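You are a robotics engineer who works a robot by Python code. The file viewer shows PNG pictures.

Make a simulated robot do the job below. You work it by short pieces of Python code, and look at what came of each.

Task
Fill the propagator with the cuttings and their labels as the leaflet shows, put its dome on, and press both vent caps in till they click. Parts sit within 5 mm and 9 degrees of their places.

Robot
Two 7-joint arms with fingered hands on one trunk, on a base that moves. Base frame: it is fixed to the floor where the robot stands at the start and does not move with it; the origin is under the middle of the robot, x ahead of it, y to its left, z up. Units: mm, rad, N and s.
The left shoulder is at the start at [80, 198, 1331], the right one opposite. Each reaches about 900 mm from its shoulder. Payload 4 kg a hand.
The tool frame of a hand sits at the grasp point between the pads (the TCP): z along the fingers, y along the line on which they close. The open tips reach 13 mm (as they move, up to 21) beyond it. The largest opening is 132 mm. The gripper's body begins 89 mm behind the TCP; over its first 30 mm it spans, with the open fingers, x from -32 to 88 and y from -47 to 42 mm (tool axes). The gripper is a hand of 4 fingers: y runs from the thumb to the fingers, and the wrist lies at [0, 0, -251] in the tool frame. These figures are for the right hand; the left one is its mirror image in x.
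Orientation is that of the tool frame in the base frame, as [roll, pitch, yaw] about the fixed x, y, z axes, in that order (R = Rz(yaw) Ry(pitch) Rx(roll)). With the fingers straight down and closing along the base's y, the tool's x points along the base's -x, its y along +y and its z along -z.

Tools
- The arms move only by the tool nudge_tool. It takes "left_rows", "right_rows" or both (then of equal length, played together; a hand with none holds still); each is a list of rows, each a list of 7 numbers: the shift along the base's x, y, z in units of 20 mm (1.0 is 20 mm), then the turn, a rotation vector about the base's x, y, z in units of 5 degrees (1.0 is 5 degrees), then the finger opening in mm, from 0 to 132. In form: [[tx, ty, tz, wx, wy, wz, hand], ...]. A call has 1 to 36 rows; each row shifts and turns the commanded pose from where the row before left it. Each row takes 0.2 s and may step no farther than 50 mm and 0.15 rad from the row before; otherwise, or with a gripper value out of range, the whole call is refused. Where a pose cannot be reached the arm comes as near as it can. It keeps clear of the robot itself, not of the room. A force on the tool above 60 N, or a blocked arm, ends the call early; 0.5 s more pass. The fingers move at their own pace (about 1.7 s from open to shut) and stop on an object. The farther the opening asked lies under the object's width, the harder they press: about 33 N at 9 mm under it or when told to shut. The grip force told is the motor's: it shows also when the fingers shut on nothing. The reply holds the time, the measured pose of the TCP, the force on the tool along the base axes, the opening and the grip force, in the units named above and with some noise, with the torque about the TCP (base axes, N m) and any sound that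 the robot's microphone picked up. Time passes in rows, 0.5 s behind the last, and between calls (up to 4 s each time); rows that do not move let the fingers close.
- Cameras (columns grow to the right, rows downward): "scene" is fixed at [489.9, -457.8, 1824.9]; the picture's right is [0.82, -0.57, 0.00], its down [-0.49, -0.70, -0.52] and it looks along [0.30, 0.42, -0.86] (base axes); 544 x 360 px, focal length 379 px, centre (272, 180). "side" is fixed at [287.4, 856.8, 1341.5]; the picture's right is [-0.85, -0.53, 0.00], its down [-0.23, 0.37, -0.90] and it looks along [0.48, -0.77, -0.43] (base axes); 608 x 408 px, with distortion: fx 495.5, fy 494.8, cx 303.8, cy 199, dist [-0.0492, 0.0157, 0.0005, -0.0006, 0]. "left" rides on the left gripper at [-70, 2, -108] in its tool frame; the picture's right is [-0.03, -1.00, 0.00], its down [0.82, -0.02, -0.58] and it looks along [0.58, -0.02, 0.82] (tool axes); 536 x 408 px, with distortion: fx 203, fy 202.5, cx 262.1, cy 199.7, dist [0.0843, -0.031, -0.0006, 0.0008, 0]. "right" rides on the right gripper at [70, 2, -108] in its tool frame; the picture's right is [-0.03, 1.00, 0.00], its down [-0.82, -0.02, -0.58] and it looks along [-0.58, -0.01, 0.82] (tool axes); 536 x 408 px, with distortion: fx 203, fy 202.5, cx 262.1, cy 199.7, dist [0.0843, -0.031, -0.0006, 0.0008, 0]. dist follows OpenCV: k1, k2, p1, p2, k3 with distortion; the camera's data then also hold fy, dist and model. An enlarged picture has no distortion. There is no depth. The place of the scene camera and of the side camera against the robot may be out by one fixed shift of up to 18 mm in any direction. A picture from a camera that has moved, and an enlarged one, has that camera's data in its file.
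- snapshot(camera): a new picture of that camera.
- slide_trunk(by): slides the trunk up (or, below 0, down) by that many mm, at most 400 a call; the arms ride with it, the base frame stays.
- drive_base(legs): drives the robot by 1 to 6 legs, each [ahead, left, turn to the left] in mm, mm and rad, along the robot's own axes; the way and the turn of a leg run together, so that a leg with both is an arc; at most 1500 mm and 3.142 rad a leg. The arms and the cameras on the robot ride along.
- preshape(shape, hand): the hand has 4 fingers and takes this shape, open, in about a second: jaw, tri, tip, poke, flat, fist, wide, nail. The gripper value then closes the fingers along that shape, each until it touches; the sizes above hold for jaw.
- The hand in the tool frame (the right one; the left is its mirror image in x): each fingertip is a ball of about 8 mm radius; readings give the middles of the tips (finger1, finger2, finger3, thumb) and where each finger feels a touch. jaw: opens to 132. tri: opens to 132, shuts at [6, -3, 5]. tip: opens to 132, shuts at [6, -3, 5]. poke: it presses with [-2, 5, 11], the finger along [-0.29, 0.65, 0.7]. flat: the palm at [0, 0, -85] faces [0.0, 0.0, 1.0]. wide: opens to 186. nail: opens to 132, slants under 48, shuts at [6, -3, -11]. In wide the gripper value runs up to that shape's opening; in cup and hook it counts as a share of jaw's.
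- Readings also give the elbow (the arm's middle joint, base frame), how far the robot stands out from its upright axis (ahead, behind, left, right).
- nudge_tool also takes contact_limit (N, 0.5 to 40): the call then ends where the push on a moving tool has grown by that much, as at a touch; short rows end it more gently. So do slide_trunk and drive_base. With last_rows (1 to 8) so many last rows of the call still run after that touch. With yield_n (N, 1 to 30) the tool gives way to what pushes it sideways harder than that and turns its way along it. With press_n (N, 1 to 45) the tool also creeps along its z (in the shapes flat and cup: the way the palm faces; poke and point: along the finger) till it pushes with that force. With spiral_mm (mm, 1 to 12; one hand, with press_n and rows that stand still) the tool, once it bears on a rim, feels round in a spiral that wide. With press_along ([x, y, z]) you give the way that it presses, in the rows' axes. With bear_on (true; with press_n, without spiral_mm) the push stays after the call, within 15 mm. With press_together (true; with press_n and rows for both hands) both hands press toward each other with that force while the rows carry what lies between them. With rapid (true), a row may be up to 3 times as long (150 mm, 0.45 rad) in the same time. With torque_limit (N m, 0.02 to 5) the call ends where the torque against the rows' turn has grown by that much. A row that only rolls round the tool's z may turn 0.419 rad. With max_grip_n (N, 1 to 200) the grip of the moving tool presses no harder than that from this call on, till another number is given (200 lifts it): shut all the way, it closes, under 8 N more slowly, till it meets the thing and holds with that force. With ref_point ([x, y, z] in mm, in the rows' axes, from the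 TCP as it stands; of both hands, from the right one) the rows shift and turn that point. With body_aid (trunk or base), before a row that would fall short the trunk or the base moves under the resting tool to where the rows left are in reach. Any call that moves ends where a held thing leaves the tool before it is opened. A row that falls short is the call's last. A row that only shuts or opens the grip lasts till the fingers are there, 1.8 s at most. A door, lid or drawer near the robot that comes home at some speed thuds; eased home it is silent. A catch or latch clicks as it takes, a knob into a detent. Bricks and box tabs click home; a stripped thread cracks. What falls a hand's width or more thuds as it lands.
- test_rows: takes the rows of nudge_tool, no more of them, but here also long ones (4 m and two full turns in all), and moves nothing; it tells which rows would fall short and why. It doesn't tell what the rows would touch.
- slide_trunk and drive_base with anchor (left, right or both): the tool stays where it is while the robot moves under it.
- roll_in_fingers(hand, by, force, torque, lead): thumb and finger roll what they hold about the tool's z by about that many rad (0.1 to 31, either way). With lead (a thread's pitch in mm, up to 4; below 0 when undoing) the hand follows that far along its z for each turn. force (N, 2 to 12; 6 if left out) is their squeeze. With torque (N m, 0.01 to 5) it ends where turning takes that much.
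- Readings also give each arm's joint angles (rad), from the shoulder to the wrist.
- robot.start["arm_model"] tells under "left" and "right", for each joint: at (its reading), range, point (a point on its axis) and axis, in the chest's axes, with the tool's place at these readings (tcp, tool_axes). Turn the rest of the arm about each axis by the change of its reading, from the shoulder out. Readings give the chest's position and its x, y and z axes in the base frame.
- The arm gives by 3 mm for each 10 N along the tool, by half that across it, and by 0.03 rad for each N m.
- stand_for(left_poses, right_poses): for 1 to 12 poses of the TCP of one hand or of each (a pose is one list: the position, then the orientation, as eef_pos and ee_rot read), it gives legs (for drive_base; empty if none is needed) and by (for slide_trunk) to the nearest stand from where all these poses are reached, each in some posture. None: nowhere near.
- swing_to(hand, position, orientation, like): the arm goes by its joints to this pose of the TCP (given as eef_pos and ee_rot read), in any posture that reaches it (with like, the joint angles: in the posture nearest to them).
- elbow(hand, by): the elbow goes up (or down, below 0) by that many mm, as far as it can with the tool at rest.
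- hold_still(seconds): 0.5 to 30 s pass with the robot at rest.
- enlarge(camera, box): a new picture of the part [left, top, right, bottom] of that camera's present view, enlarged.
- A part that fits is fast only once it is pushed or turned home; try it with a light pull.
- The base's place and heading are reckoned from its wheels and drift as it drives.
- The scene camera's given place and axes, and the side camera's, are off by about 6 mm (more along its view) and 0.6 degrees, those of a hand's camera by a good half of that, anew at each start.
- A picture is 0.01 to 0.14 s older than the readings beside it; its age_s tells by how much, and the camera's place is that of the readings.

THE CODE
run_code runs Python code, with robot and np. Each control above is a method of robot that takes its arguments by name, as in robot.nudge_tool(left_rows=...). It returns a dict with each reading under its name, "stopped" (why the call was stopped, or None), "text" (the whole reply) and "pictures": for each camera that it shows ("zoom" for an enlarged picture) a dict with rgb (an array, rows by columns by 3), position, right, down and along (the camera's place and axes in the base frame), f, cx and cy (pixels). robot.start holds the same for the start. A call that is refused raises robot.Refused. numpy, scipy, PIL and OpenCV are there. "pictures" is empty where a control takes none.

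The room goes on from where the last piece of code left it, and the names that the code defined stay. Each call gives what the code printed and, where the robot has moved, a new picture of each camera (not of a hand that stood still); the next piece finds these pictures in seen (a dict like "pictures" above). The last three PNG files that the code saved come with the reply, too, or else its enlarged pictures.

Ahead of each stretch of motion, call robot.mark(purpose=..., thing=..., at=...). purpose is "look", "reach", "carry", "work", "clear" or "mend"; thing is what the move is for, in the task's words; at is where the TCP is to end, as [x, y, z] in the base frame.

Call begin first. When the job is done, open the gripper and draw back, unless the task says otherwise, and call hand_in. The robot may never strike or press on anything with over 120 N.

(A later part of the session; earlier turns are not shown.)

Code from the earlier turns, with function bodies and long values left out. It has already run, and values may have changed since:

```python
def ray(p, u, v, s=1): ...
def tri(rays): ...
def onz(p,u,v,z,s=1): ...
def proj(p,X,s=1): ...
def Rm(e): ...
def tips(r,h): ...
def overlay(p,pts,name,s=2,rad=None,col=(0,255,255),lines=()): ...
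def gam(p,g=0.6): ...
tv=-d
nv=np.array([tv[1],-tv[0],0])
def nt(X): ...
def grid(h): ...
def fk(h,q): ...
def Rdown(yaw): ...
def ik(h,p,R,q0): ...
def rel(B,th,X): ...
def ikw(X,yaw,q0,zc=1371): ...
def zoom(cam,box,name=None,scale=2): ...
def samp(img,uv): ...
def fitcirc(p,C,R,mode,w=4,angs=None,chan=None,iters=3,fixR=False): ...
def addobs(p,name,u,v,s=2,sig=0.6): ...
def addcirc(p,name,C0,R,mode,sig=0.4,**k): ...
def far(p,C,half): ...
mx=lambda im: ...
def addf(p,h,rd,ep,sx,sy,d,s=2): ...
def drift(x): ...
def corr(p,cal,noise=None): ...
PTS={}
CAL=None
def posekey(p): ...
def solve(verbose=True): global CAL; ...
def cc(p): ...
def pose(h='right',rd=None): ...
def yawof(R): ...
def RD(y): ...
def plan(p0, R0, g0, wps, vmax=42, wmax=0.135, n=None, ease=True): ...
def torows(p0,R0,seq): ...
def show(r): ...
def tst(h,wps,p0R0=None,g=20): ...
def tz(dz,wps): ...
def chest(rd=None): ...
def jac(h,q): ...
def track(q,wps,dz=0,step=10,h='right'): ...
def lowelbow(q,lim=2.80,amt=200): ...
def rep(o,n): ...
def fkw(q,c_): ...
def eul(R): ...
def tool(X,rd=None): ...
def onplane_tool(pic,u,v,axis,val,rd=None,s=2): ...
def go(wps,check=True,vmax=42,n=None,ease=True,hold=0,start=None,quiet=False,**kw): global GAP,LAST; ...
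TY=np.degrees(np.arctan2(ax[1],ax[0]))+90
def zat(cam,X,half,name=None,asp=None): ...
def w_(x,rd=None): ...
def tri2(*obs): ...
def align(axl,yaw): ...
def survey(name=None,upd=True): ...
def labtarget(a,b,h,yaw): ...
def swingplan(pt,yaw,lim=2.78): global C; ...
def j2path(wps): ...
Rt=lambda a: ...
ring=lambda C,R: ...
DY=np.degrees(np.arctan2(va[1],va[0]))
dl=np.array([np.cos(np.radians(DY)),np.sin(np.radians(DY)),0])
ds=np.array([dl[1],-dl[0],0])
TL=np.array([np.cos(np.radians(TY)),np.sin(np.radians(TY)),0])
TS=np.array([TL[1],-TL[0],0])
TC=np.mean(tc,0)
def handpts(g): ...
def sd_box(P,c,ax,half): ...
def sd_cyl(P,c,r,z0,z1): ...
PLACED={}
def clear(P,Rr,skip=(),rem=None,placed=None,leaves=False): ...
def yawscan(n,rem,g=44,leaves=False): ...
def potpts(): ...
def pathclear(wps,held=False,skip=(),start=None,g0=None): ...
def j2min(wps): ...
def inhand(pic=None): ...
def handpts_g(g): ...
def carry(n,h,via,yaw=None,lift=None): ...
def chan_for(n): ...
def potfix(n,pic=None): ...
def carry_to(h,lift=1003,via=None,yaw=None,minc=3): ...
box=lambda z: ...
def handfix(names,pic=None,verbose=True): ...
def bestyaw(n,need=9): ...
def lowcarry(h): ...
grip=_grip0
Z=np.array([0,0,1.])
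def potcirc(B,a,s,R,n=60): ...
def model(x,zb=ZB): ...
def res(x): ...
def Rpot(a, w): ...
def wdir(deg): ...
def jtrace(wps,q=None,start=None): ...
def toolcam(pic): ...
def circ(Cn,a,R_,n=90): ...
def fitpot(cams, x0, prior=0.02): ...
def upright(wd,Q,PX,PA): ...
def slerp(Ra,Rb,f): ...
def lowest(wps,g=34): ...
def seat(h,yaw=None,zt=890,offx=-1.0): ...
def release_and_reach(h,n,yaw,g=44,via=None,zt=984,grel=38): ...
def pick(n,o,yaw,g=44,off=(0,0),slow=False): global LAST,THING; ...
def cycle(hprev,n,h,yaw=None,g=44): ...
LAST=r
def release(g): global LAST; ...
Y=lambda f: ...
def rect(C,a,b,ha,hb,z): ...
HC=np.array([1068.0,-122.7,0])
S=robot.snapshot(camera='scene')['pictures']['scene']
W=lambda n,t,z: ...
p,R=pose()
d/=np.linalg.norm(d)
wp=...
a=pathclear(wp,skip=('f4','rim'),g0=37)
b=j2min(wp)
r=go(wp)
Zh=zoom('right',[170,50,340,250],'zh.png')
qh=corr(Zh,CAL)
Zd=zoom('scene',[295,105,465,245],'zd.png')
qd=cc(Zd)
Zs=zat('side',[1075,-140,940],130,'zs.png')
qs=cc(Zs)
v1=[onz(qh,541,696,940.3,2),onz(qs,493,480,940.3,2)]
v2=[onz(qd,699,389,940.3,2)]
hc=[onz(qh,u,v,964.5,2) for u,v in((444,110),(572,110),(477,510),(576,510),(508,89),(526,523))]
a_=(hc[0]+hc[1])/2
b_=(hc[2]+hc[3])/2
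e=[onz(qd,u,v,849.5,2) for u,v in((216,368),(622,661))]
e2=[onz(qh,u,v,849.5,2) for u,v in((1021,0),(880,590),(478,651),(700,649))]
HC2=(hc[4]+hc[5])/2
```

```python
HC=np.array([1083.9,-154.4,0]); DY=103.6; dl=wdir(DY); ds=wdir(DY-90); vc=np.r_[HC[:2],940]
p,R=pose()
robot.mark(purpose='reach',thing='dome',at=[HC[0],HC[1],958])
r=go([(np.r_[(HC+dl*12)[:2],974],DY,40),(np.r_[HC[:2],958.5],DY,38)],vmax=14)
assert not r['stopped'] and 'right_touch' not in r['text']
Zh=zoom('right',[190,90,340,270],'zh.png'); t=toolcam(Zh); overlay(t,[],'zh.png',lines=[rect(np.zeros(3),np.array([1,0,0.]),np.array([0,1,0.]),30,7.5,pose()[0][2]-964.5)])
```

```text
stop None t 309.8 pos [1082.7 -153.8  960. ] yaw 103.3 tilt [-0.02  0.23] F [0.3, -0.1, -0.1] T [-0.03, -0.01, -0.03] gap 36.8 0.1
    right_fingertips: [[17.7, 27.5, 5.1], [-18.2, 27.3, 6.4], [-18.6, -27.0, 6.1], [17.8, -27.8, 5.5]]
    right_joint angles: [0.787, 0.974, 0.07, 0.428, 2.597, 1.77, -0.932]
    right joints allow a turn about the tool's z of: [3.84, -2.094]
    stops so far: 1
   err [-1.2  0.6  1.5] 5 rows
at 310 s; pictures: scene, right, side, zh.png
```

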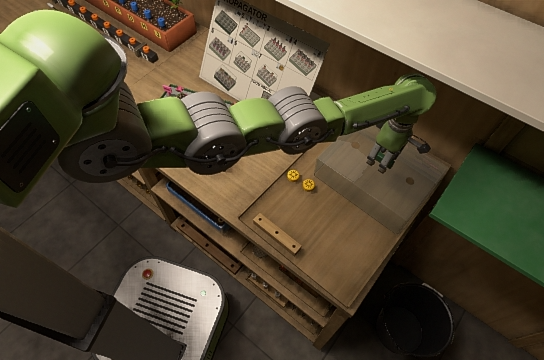

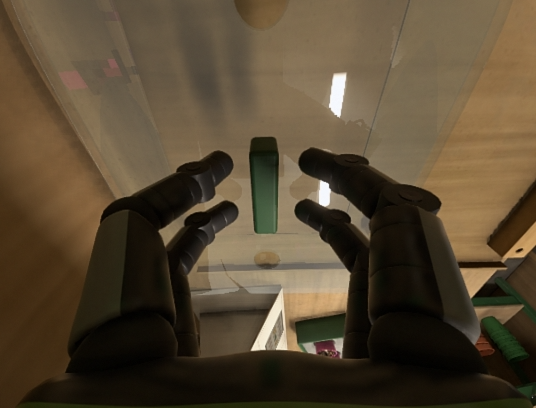

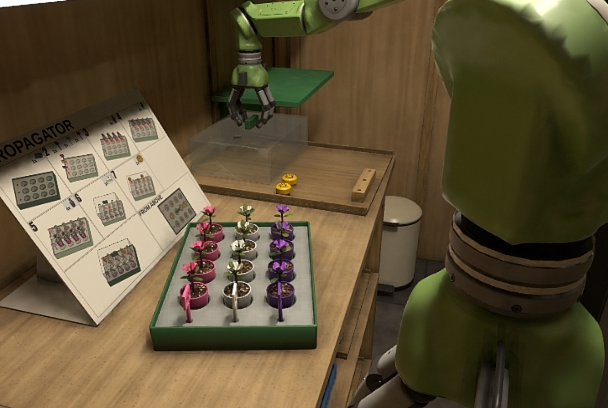

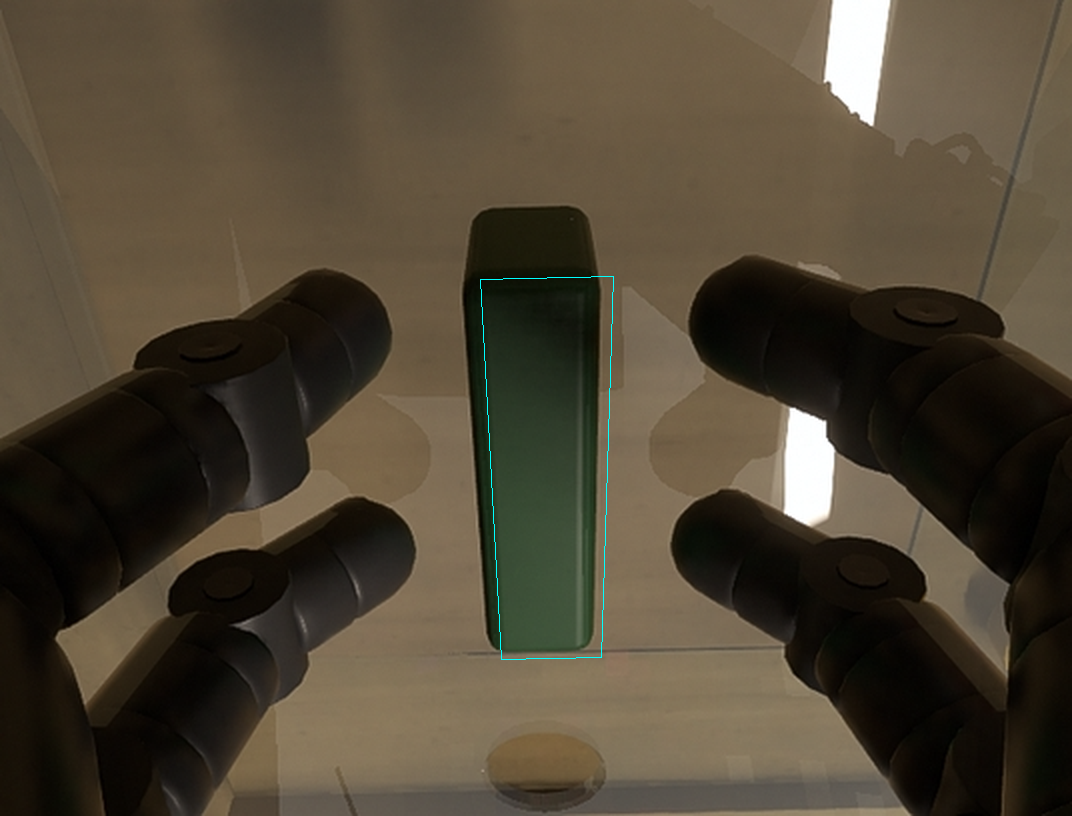

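```python
r=grip(0,max_grip_n=26)
p,R=pose(); ZG=p[2]; DZ=ZG-849.5
LF=[onz(cc(S),590,262,839,2),onz(cc(S),400,153,839,2)]; print(LF,nt(np.array(LF)))
lu=(LF[1]-LF[0])/np.linalg.norm(LF[1]-LF[0]); ln=np.cross(lu,Z)
DP=np.array([[sx*147*a,sy*110.5*b,zz] for sx in(-1,1) for sy in(-1,1) for a,b in [(1,f) for f in np.linspace(0,1,20)]+[(f,1) for f in np.linspace(0,1,26)] for zz in (DZ,DZ-45,DZ-90)])
def domeclear(wps):
    p0,R0=pose(); seq=plan(p0,R0,0,[(np.array(p,float),RD(y),g) for p,y,g in wps],n=120,ease=False); out={}
    def upd(k,v,p):
        if k not in out or v<out[k][0]: out[k]=(round(float(v),1),p.round(0).tolist())
    for p,R,_ in seq:
        W=p+DP@R.T
        for n in('cap1','cap2'): upd(n,sd_cyl(W,PTS[n],16.5,849,870.5).min(),p)
        for h in PLACED: upd('plants',np.minimum(sd_cyl(W,PTS[h],21.5,843,890),sd_cyl(W,PTS[h],18,890,938)).min(),p)
        for n in ['lf','lm','lb']: upd('labels',sd_box(W,np.r_[PTS[n][:2],915],np.array([TL,TS,Z]),[16,3,12]).min(),p)
        upd('tray',sd_box(W,np.r_[TC[:2],861],np.array([TL,TS,Z]),[153,115.5,22]).min(),p)
        upd('green',sd_box(W,np.array([1049,-347,965.])+150*nv-200*tv,np.array([nv,tv,Z]),[150,200,12]).min(),p)
        upd('leaflet',sd_box(W,(LF[0]+LF[1])/2+ln*80+Z*130,np.array([lu,ln,Z]),[np.linalg.norm(LF[1]-LF[0])/2,80,130]).min(),p)
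        w=p+R@np.array([0,0,-251.]); dn=343-nt(w)[0,0]; dz=1300-w[2]; upd('shelf',(np.hypot(max(dn,0),max(dz,0)))-49,p)
    return out
TCz=lambda z: np.r_[TC[:2],z]; zt=948+DZ
wp=[(p+[0,0,20],DY,0),(p-ds*12+[0,0,26.5],DY,0),(p-ds*80+dl*14+[0,0,30],DY,0),(p-ds*150+dl*70+[0,0,72],DY+3,0),(np.r_[(p-ds*200+dl*190)[:2],zt+2],DY+10,0),(TCz(zt+2)-TL*40,TY-0.5,0),(TCz(zt-4),TY,0),(TCz(893+DZ),TY,0)]
for k,v in domeclear(wp).items(): print(k,v)
o,t_=j2path(wp); print(t_,len(o)); print(o[::3])
```

```text
stop None t 311.3 pos [1082.3 -154.   959.4] yaw 103.5 tilt [-0.02  0.23] F [0.2, 0.2, -0.3] T [-0.03, 0.01, 0.09] gap 9.1 25.7
    right_mean force: [0.24, 0.14, -0.04]
    right_fingertips: [[17.9, 14.8, 5.1], [-18.4, 13.9, 4.7], [-17.6, -11.7, 4.9], [18.9, -12.3, 5.9]]
    right_touch: [[17.8, 9.0, 6.2], [-18.0, 9.3, 5.5], [-18.7, -7.1, 5.3], [18.5, -7.3, 5.3]]
    right_joint angles: [0.787, 0.974, 0.068, 0.428, 2.597, 1.768, -0.932]
    right joints allow a turn about the tool's z of: [3.84, -2.094]
    stops so far: 1
[array([1001.19,  135.26,  839.  ]), array([868.07, 530.43, 839.  ])] [[ 384.91 -147.    839.  ]
 [ 366.3   269.57  839.  ]]
cap1 (11.8, [993.0, -159.0, 991.0])
cap2 (6.8, [1055.0, -158.0, 987.0])
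plants (12.0, [823.0, 44.0, 1060.0])
labels (2.4, [741.0, 319.0, 1015.0])
tray (10.0, [741.0, 319.0, 1003.0])
green (24.6, [1079.0, -155.0, 983.0])
leaflet (32.3, [771.0, 268.0, 1060.0])
shelf (12.3, [1043.0, -158.0, 988.0])
every row is in reach 20
[([1082.0, -154.0, 980.0], 0.79, 0.92, 1.87, -0.98), ([972.0, -153.0, 999.0], 0.82, 0.19, 2.37, -1.31), ([885.0, -86.0, 1047.0], 0.69, -0.31, 2.7, -1.54), ([830.0, 19.0, 1060.0], 0.4, -0.54, 2.82, -1.45), ([803.0, 137.0, 1060.0], 0.07, -0.4, 2.86, -1.24), ([775.0, 255.0, 1060.0], -0.2, -0.09, 2.86, -1.03), ([741.0, 319.0, 1017.0], -0.35, 0.13, 2.69, -0.74)]
at 311 s; pictures: scene, right, side
```

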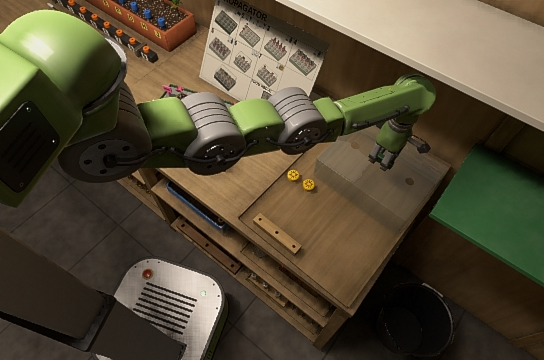

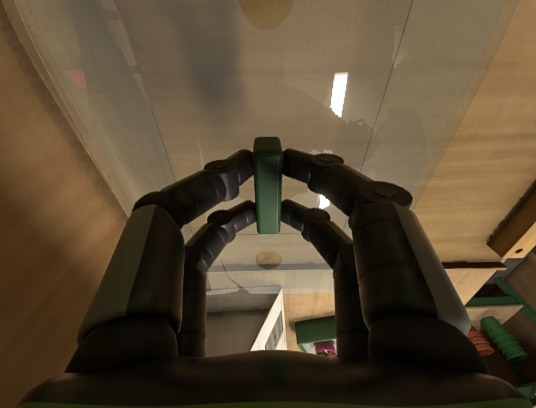

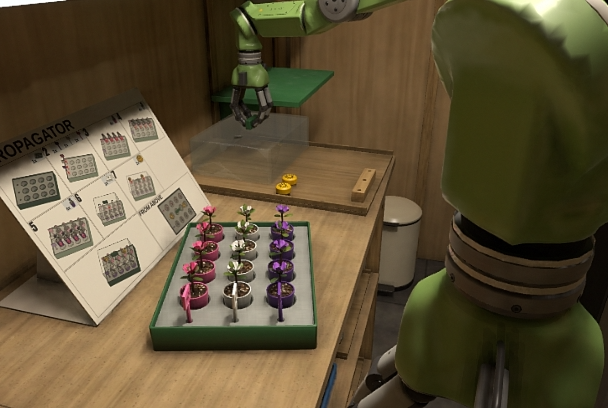

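```python
P0=p.copy()
robot.mark(purpose='carry',thing='dome',at=TCz(874+DZ).tolist())
r=go([(P0+[0,0,20],DY,0),(P0-ds*6+[0,0,26.5],DY,0)],vmax=10)
p,R=pose()
def domelines(c=(0,0,0),R_=None):
    p,R=pose(); ex,ey=np.array([1,0,0.]),np.array([0,1,0.]); C=np.array(c,float)
    return [p+rect(C,ex,ey,146.5,110,z)@R.T for z in (DZ,DZ-90.5)]+[p+rect(C,ex,ey,30,7.5,DZ-115.5)@R.T]
Zd=zoom('scene',[290,100,465,245]); overlay(cc(Zd),[],'zd.png',lines=domelines())
Zs=zat('side',[1050,-130,915],150); overlay(cc(Zs),[],'zs.png',lines=domelines())
```

```text
stop None t 312.6 pos [1077.3 -156.   986.9] yaw 103.5 tilt [0.27 0.01] F [0.2, -0.1, -3.7] T [-0.02, -0.01, -0.01] gap 9.3 25.9
    right_fingertips: [[17.9, 14.8, 5.1], [-18.4, 13.9, 4.7], [-17.6, -11.7, 4.9], [18.6, -11.4, 5.5]]
    right_touch: [[17.6, 9.2, 5.6], [-17.5, 9.1, 5.1], [-18.1, -6.8, 5.0], [18.6, -7.1, 4.7]]
    right_joint angles: [0.789, 0.827, 0.253, 0.522, 2.508, 1.943, -1.018]
    right joints allow a turn about the tool's z of: [4.014, -2.094]
    stops so far: 1
   err [ 0.83 -0.59  1.  ] 5 rows
at 313 s; pictures: scene, right, side, zd.png, zs.png
```

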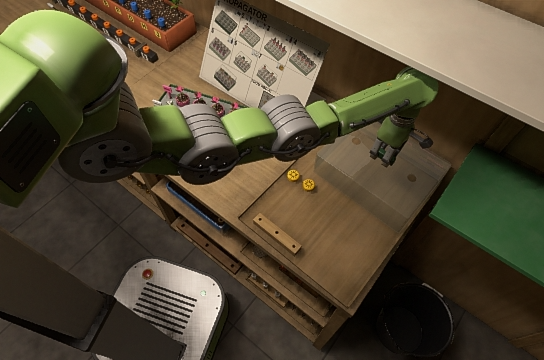

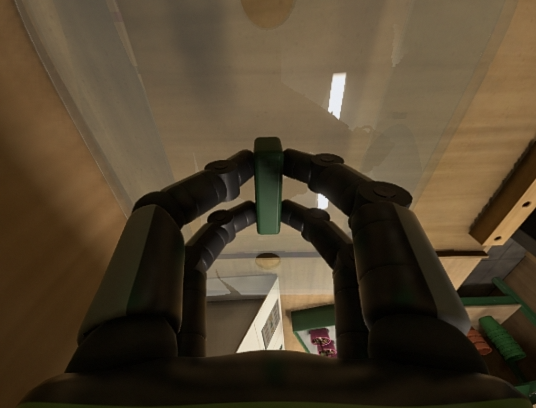

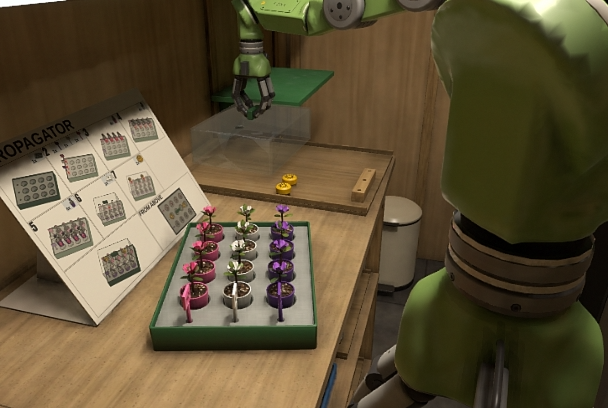

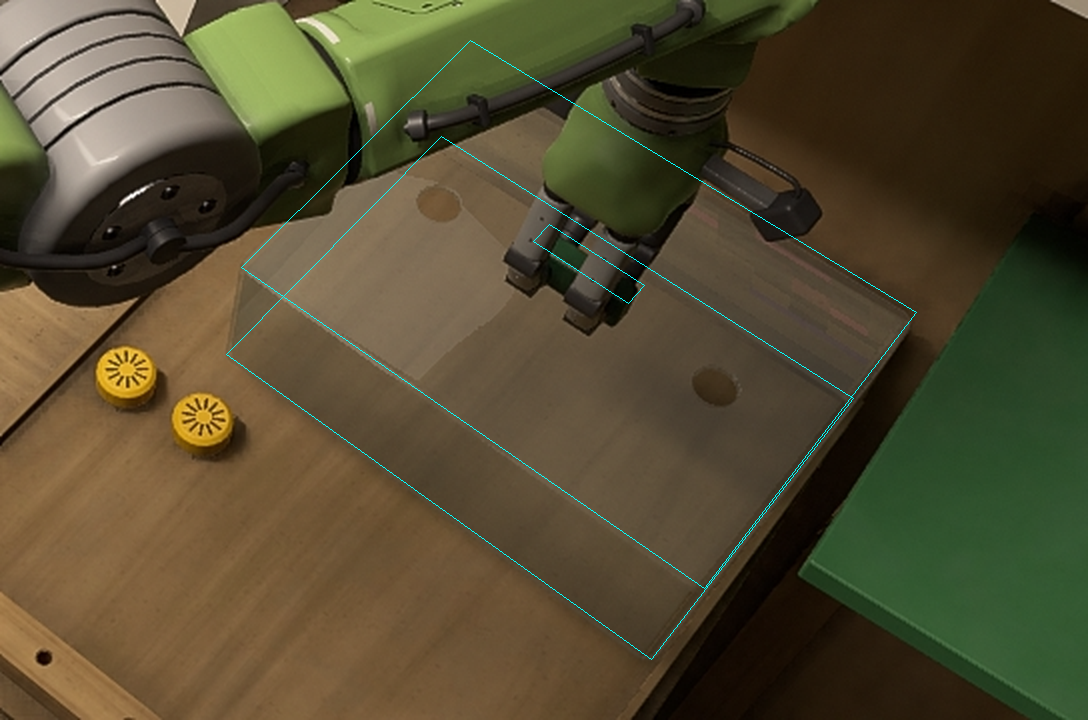

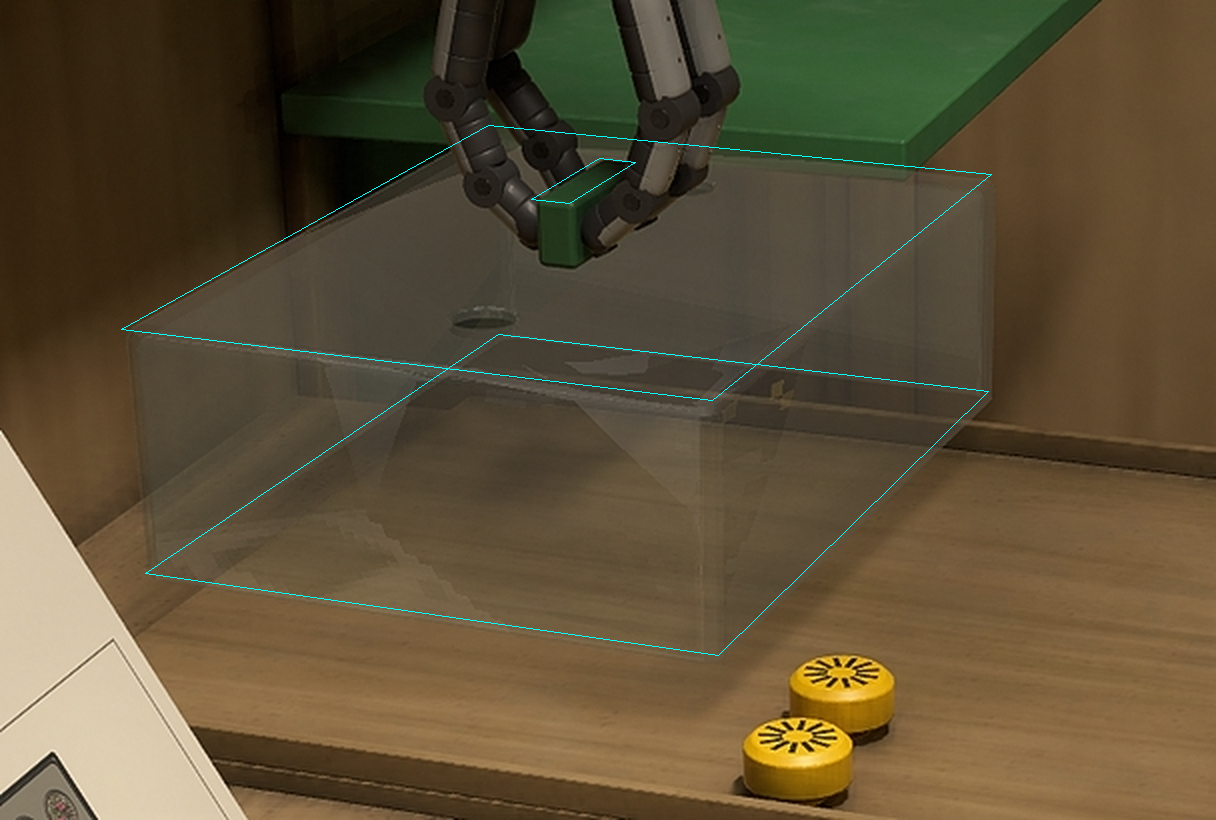

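```python
DZ=DZ+1.0; DP[:,2]+=1.0; zt=949+DZ
wp=[(P0-ds*35+dl*2+[0,0,30],DY,0),(P0-ds*82+dl*12+[0,0,37],DY,0),(P0-ds*145+dl*70+[0,0,76],DY+3,0),(np.r_[(P0-ds*192+dl*190)[:2],zt+1],DY+10,0),(TCz(zt+1)-TL*35,TY-0.5,0),(TCz(zt-5)+TL*5,TY,0)]
dc=domeclear(wp); print(dc); o,t_=j2path(wp); print(t_,len(o),min(k[2] for k in o))
assert min(v[0] for v in dc.values())>4 and 'every' in t_
r=go(wp,vmax=32)
Zd=zoom('scene',[130,60,290,190]); overlay(cc(Zd),[],'zd.png',lines=domelines())
Zs=zat('side',TCz(940),170); overlay(cc(Zs),[],'zs.png',lines=domelines())
```

```text
{'cap1': (17.8, [1006.0, -162.0, 995.0]), 'cap2': (7.2, [1055.0, -160.0, 989.0]), 'plants': (12.0, [829.0, 46.0, 1061.0]), 'labels': (18.1, [742.0, 319.0, 1056.0]), 'tray': (61.0, [738.0, 324.0, 1055.0]), 'green': (24.4, [1072.0, -157.0, 987.0]), 'leaflet': (33.0, [773.0, 261.0, 1061.0]), 'shelf': (9.7, [1033.0, -161.0, 991.0])}
every row is in reach 18 -0.5
stop None t 318.3 pos [ 737.7  323.5 1055.9] yaw 123.7 tilt [-0.01 -0.35] F [-0.3, 0.4, -2.8] T [-0.01, -0.01, 0.01] gap 9.6 25.8
    right_fingertips: [[17.9, 14.8, 5.1], [-18.4, 12.6, 5.7], [-17.6, -11.7, 4.9], [18.6, -11.4, 5.5]]
    right_touch: [[17.8, 8.7, 5.0], [-18.2, 8.6, 5.4], [-17.4, -6.7, 5.2], [18.0, -7.2, 5.4]]
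    right_joint angles: [-0.358, 0.087, 0.908, 1.056, 1.876, 2.826, -0.857]
    right joints allow a turn about the tool's z of: [3.84, -2.618]
    stops so far: 1
   err [-0.58 -0.07  1.  ] 23 rows
at 318 s; pictures: scene, right, side, zd.png, zs.png
```

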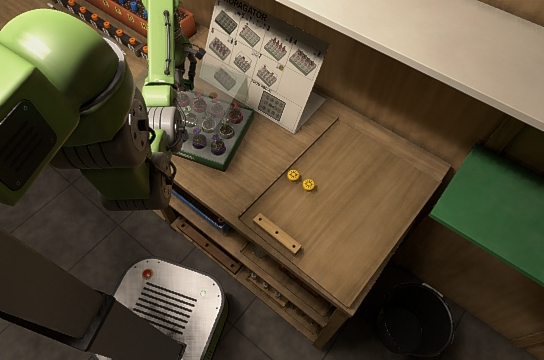

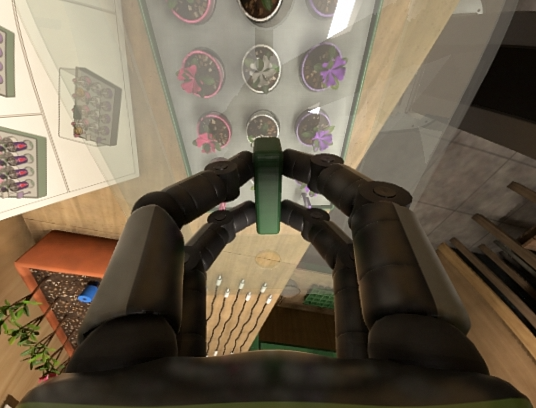

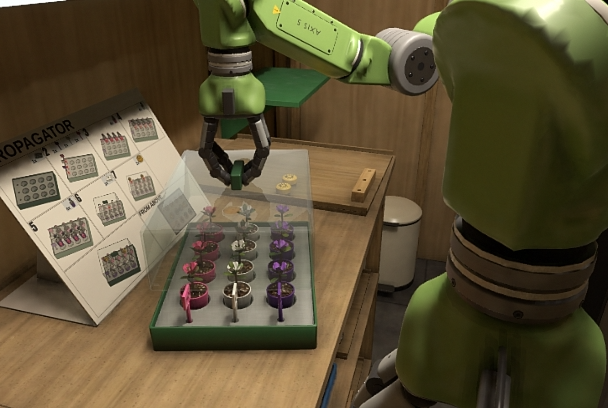

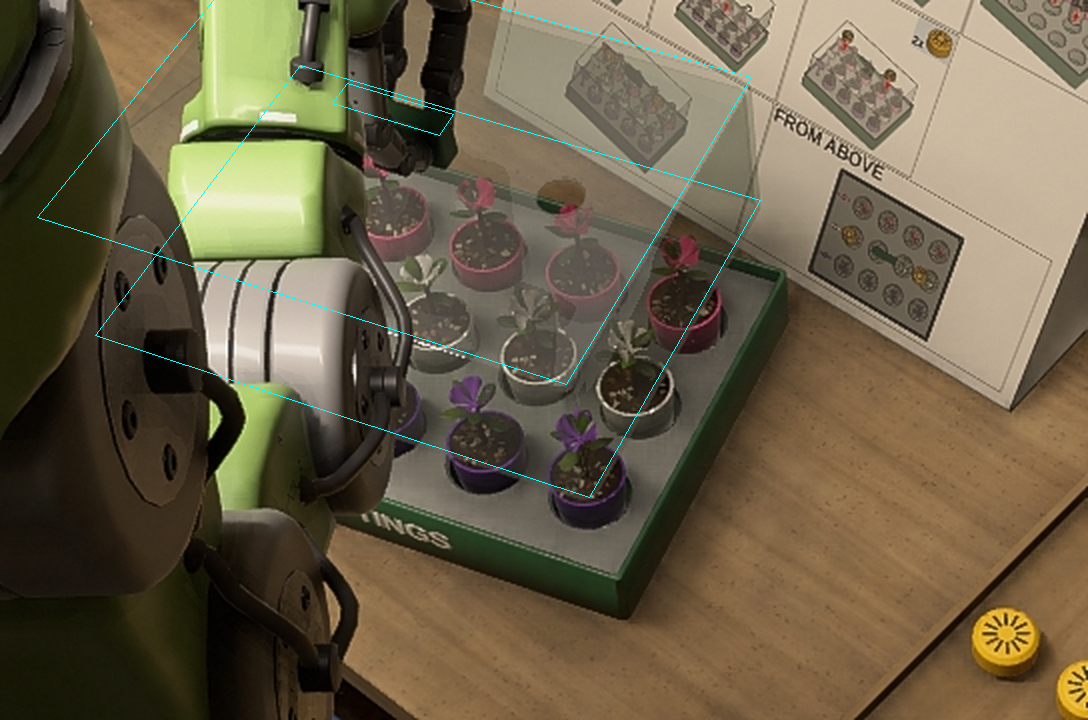

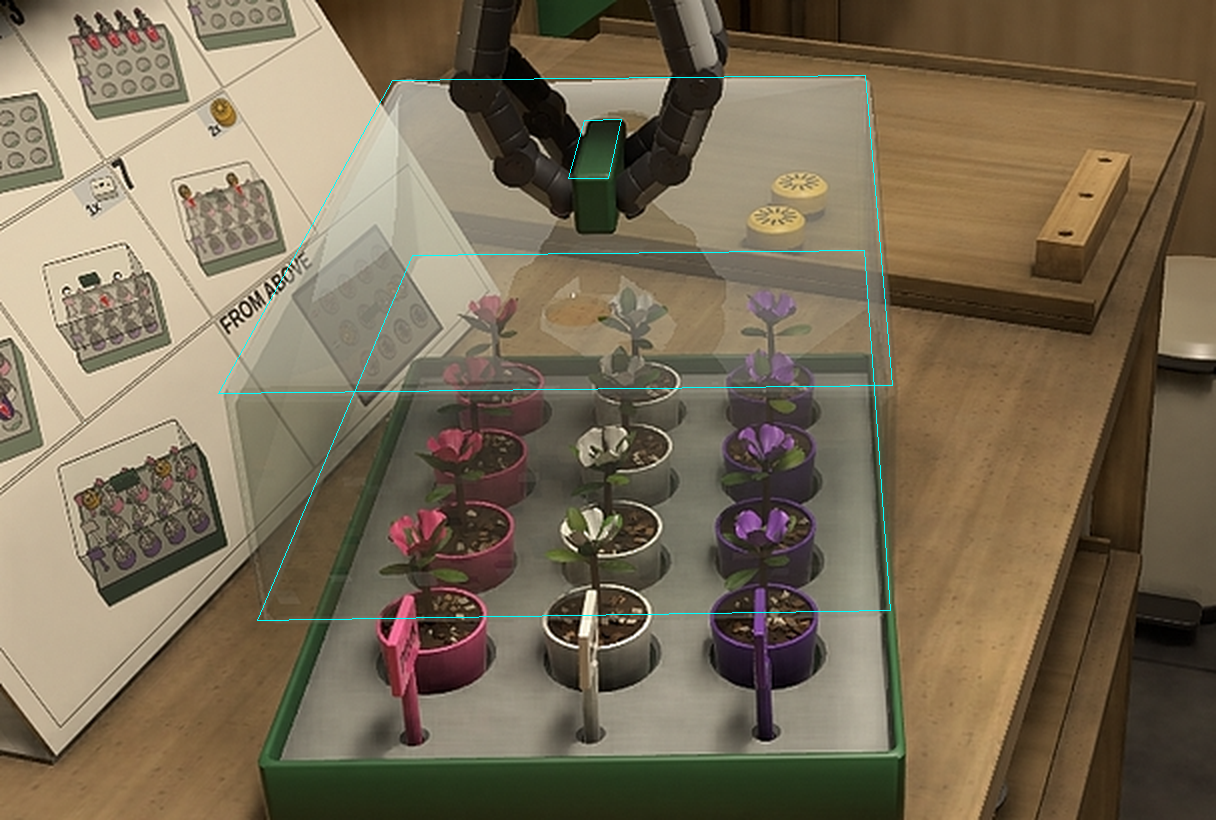

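```python
off=TS*1.2
r=go([(TCz(916+DZ)+TL*4.5+off,TY,0),(TCz(897+DZ)+TL*1+off,TY,0),(TCz(887+DZ)+off,TY,0)],vmax=8,ease=False,contact_limit=2.5)
cn=lambda a,b,z=883: np.r_[(TC+a*150*TL+b*113*TS)[:2],z]
Zs=zat('side',cn(1,0,890),105,'zs.png')
Zd=zat('scene',cn(-1,0,890),100,'zd.png')
Zh=zoom('right',[100,0,436,256],'zh.png')
```

```text
stop None t 321.0 pos [741.3 320.4 994.4] yaw 124.2 tilt [ 0.17 -0.09] F [-0.6, 0.2, -2.6] T [0.0, 0.0, -0.03] gap 9.6 25.5
    right_fingertips: [[17.9, 14.8, 5.1], [-18.4, 12.6, 5.7], [-17.6, -11.7, 4.9], [18.6, -11.4, 5.5]]
    right_touch: [[18.0, 8.5, 5.2], [-18.4, 8.6, 5.0], [-17.9, -6.5, 5.0], [18.4, -7.1, 3.9]]
    right_joint angles: [-0.347, 0.098, 0.714, 1.127, 2.142, 2.515, -0.609]
    right joints allow a turn about the tool's z of: [3.84, -2.618]
    stops so far: 1
   err [-0.77  0.31 -3.5 ] 8 rows
at 321 s; pictures: scene, right, side, zs.png, zd.png, zh.png
```

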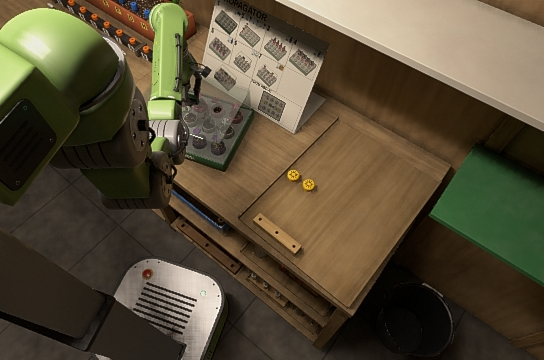

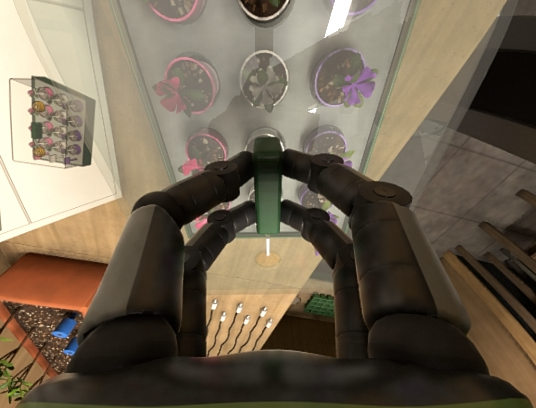

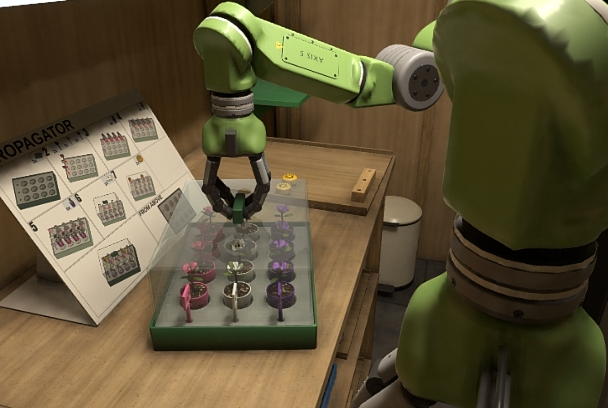

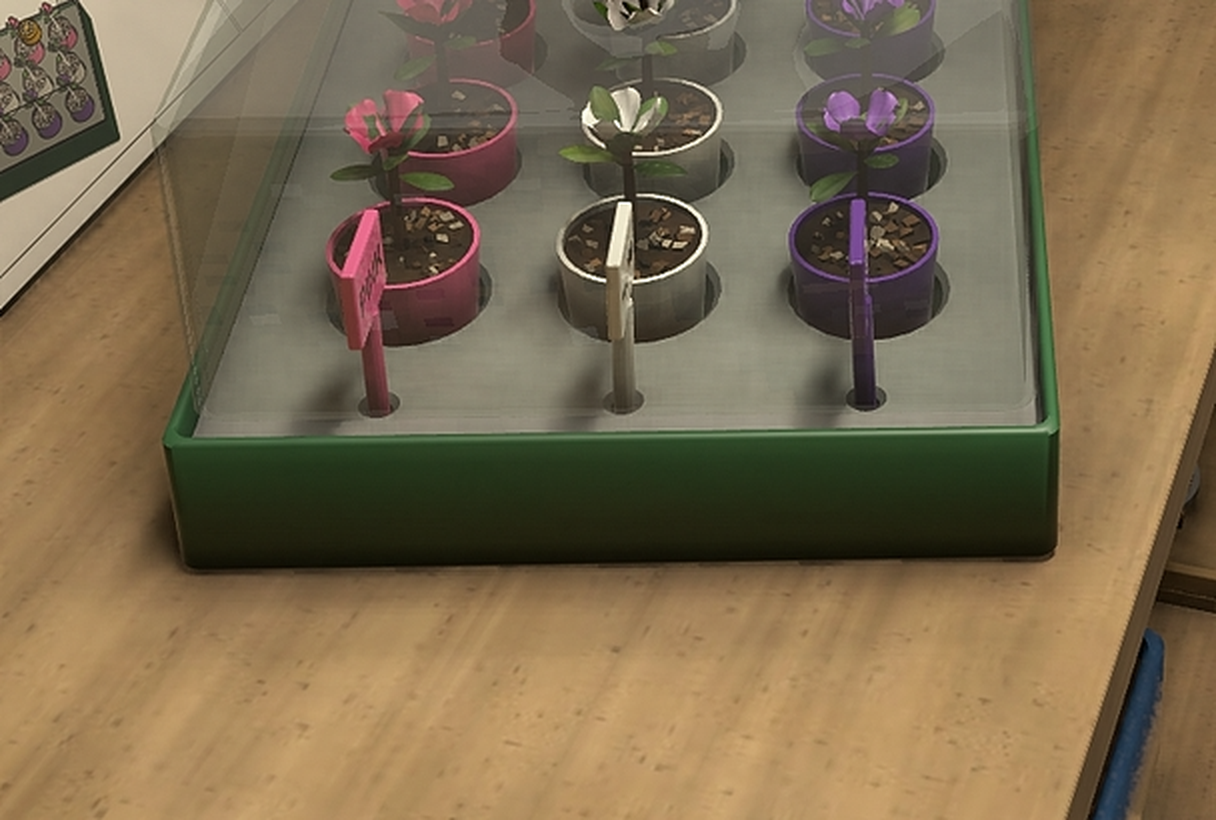

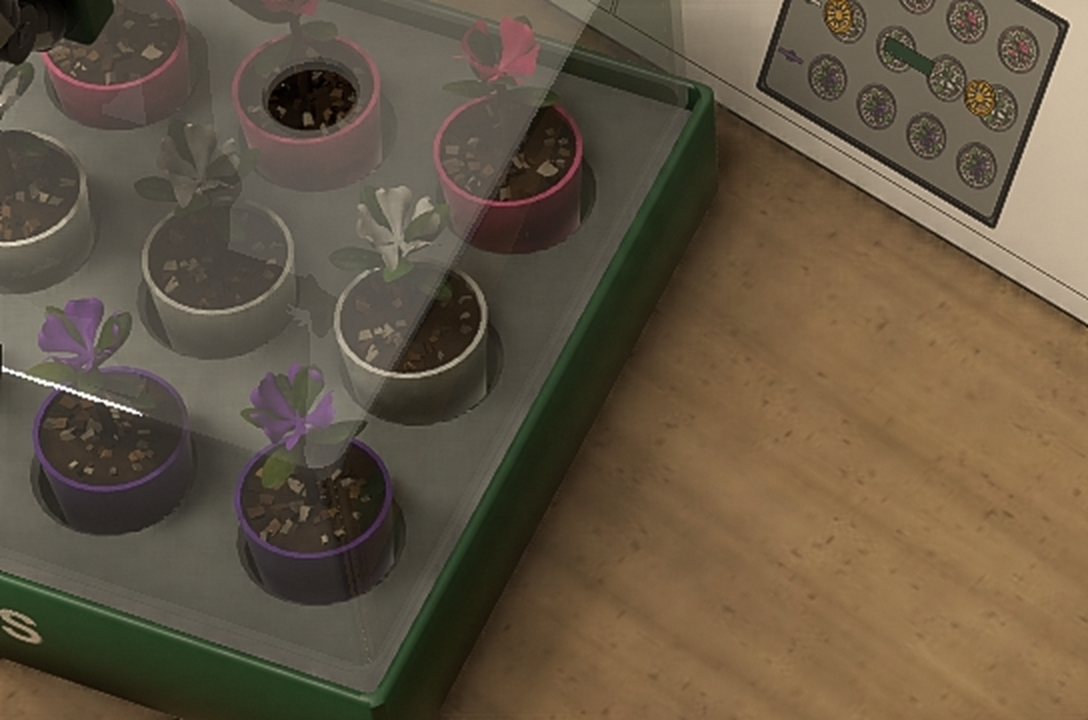

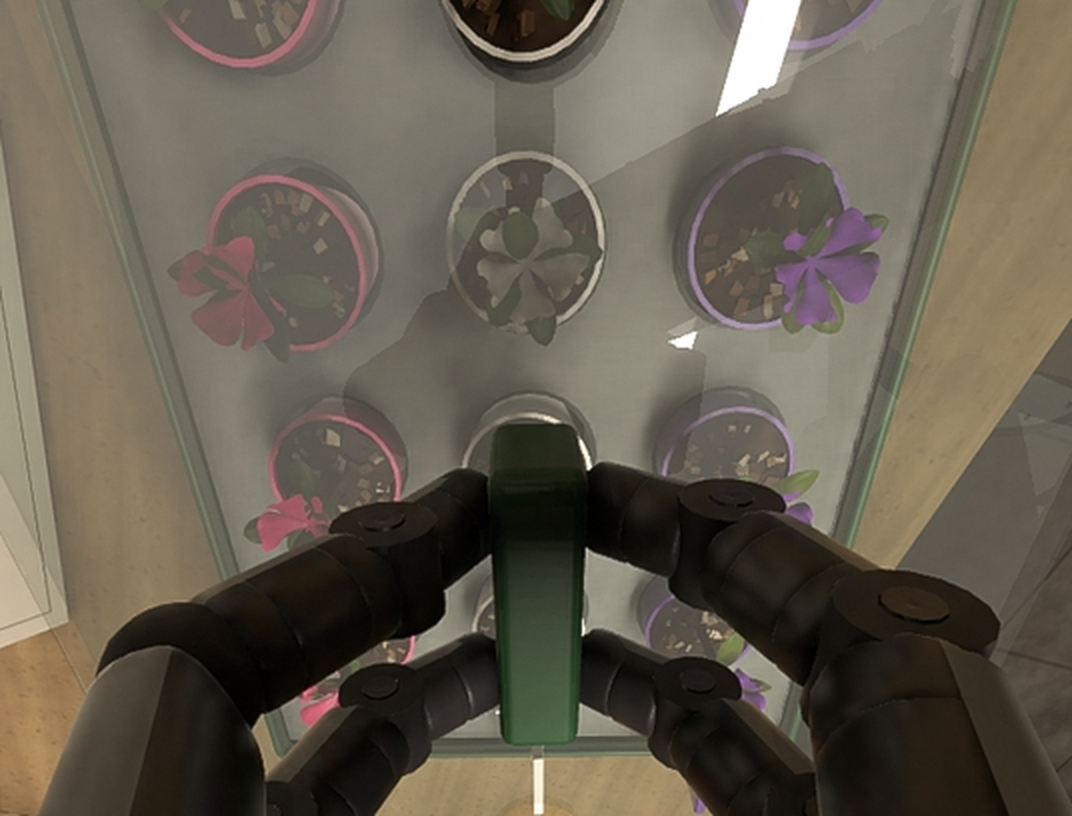

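```python
p,R=pose()
r=go([(p+TS*0.7+[0,0,-3],TY,0),(p+TS*0.7+[0,0,-15],TY,0)],vmax=3,ease=False,contact_limit=4)
print('bottom z',pose()[0][2]-DZ)
Zs=zat('side',cn(1,0,890),105,'zs.png')
Zd=zat('scene',cn(-1,0,890),100,'zd.png')
```

```text
stop stopped in row 6 (right hand): the force on the tool changed by as much as was asked; the commanded pose now lies on the row's line, as far along as the tool got t 322.9 pos [741.7 321.3 985.2] yaw 123.7 tilt [-0.22  0.06] F [-1.6, 0.0, -2.2] T [0.03, -0.05, 0.02] gap 9.6 26.5
    right_fingertips: [[17.3, 13.3, 4.3], [-18.4, 12.6, 5.7], [-17.6, -11.7, 4.9], [18.6, -11.4, 5.5]]
    right_touch: [[18.4, 8.8, 3.8], [-18.2, 8.8, 4.5], [-18.0, -6.8, 5.3], [18.3, -6.7, 5.0]]
    right_joint angles: [-0.344, 0.112, 0.668, 1.136, 2.185, 2.47, -0.565]
    right joints allow a turn about the tool's z of: [3.665, -2.618]
    stops so far: 1
    stopped in row 6 (right hand): the force on the tool changed by as much as was asked; the commanded pose now lies on the row's line, as far along as the tool got
   err [-0.18  0.51  5.8 ] 6 rows
bottom z 874.3000000000001
at 323 s; pictures: scene, right, side, zs.png, zd.png
```

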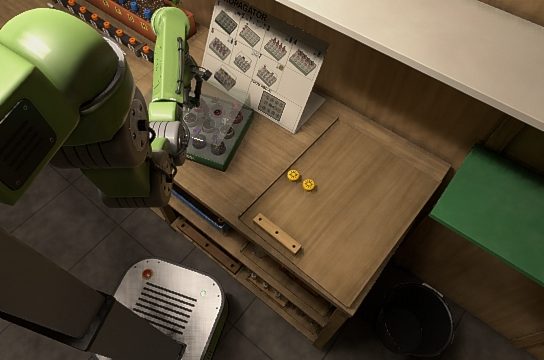

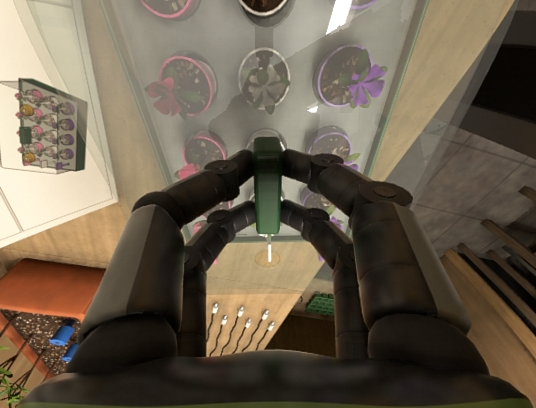

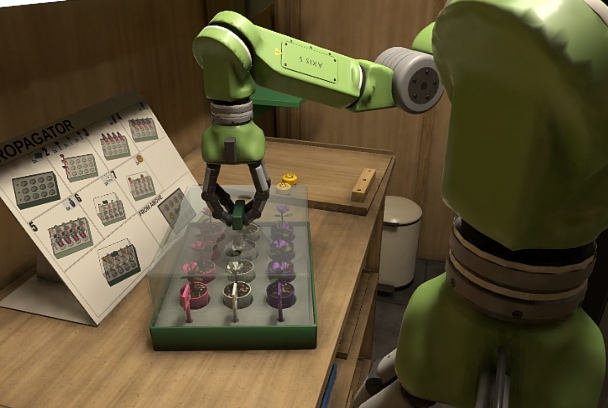

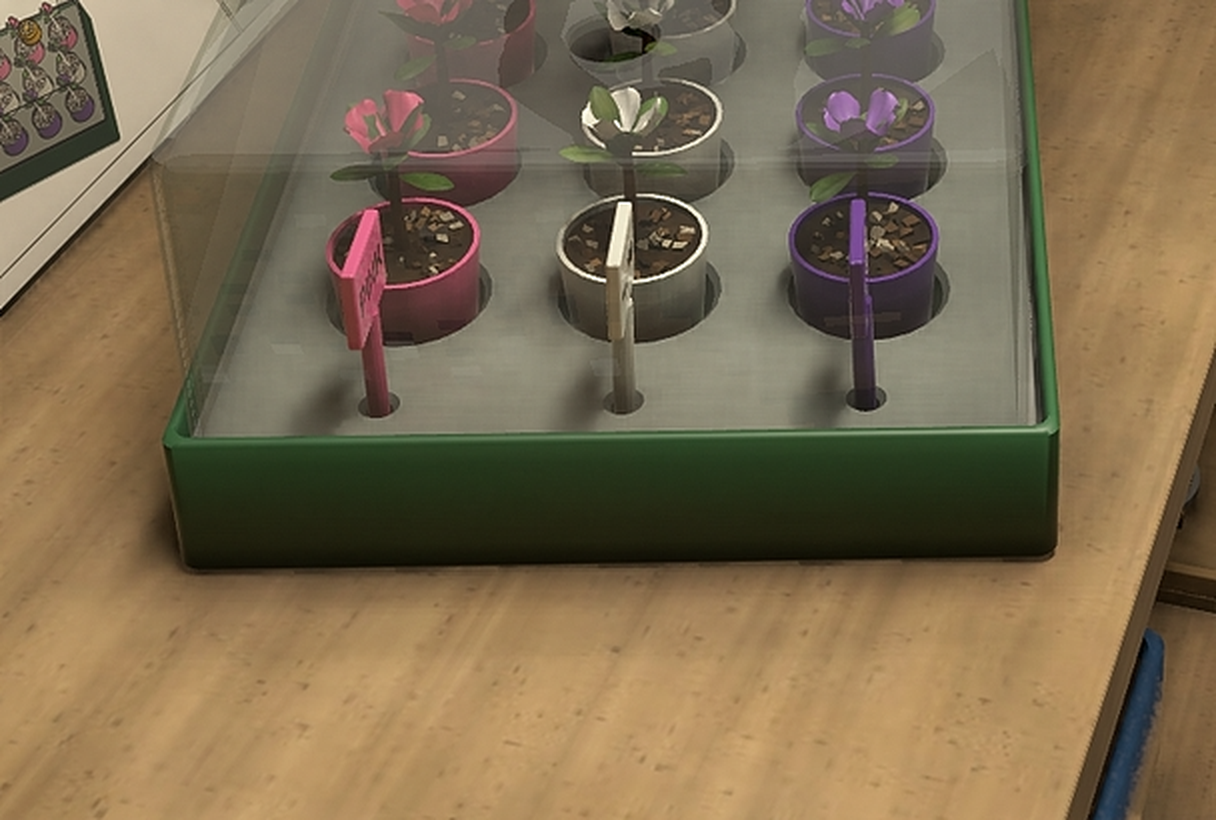

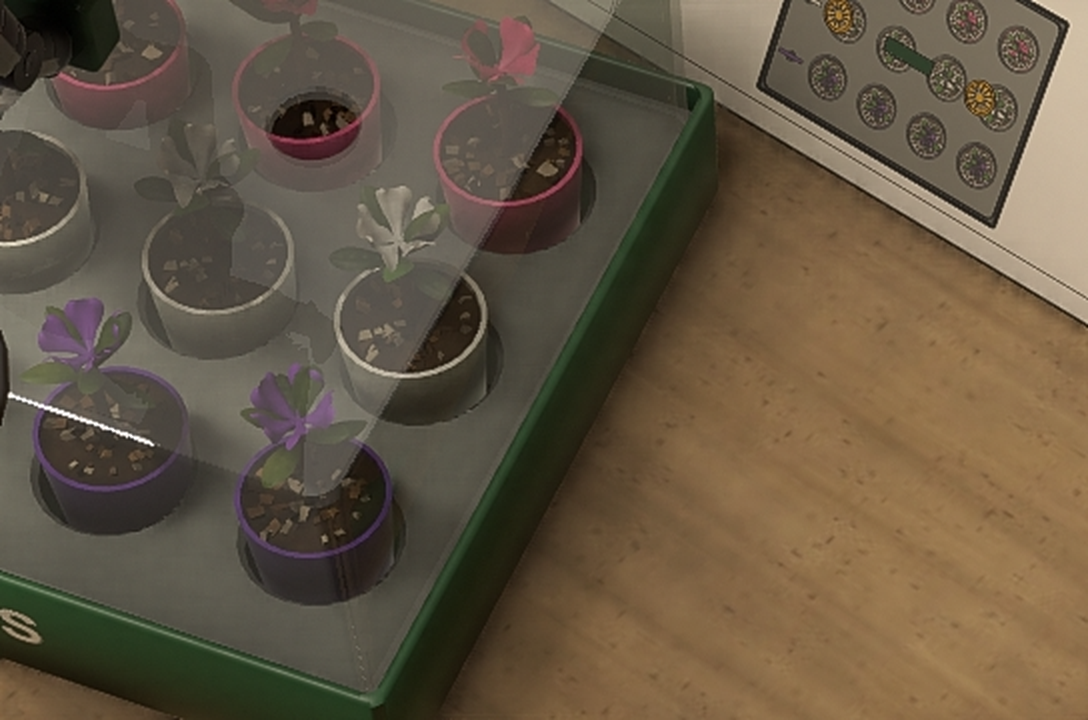

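```python
robot.mark(purpose='work',thing='dome',at=(pose()[0]-[0,0,2]).tolist())
r=robot.nudge_tool(right_rows=[[0,0,0,0,0,0,0]]*4,press_n=8); LAST=r; show(r); print('bottom z',pose()[0][2]-DZ)
Zc=zat('scene',(PTS['cap1']+PTS['cap2'])/2,45,'zc.png')
Zs=zat('side',(PTS['cap1']+PTS['cap2'])/2-[0,0,8],45,'zs.png')
Zl=zoom('scene',[228,52,296,98],'zl.png')
```

```text
stop None t 324.0 pos [741.7 321.  984.8] yaw 123.6 tilt [-0.05  0.24] F [-1.7, 0.3, 5.9] T [-0.01, -0.03, 0.02] gap 9.7 26.0
    right_mean force: [-0.83, -0.36, 4.26]
    right_fingertips: [[17.3, 13.3, 4.3], [-18.4, 12.6, 5.7], [-17.6, -11.7, 4.9], [18.0, -11.6, 4.4]]
    right_touch: [[18.7, 9.3, 3.2], [-17.8, 8.9, 4.7], [-18.1, -7.1, 4.7], [17.5, -7.1, 5.0]]
    right_joint angles: [-0.342, 0.115, 0.66, 1.138, 2.194, 2.459, -0.559]
    right joints allow a turn about the tool's z of: [3.665, -2.618]
    stops so far: 1
bottom z 873.9
at 324 s; pictures: scene, side, zc.png, zs.png, zl.png
```

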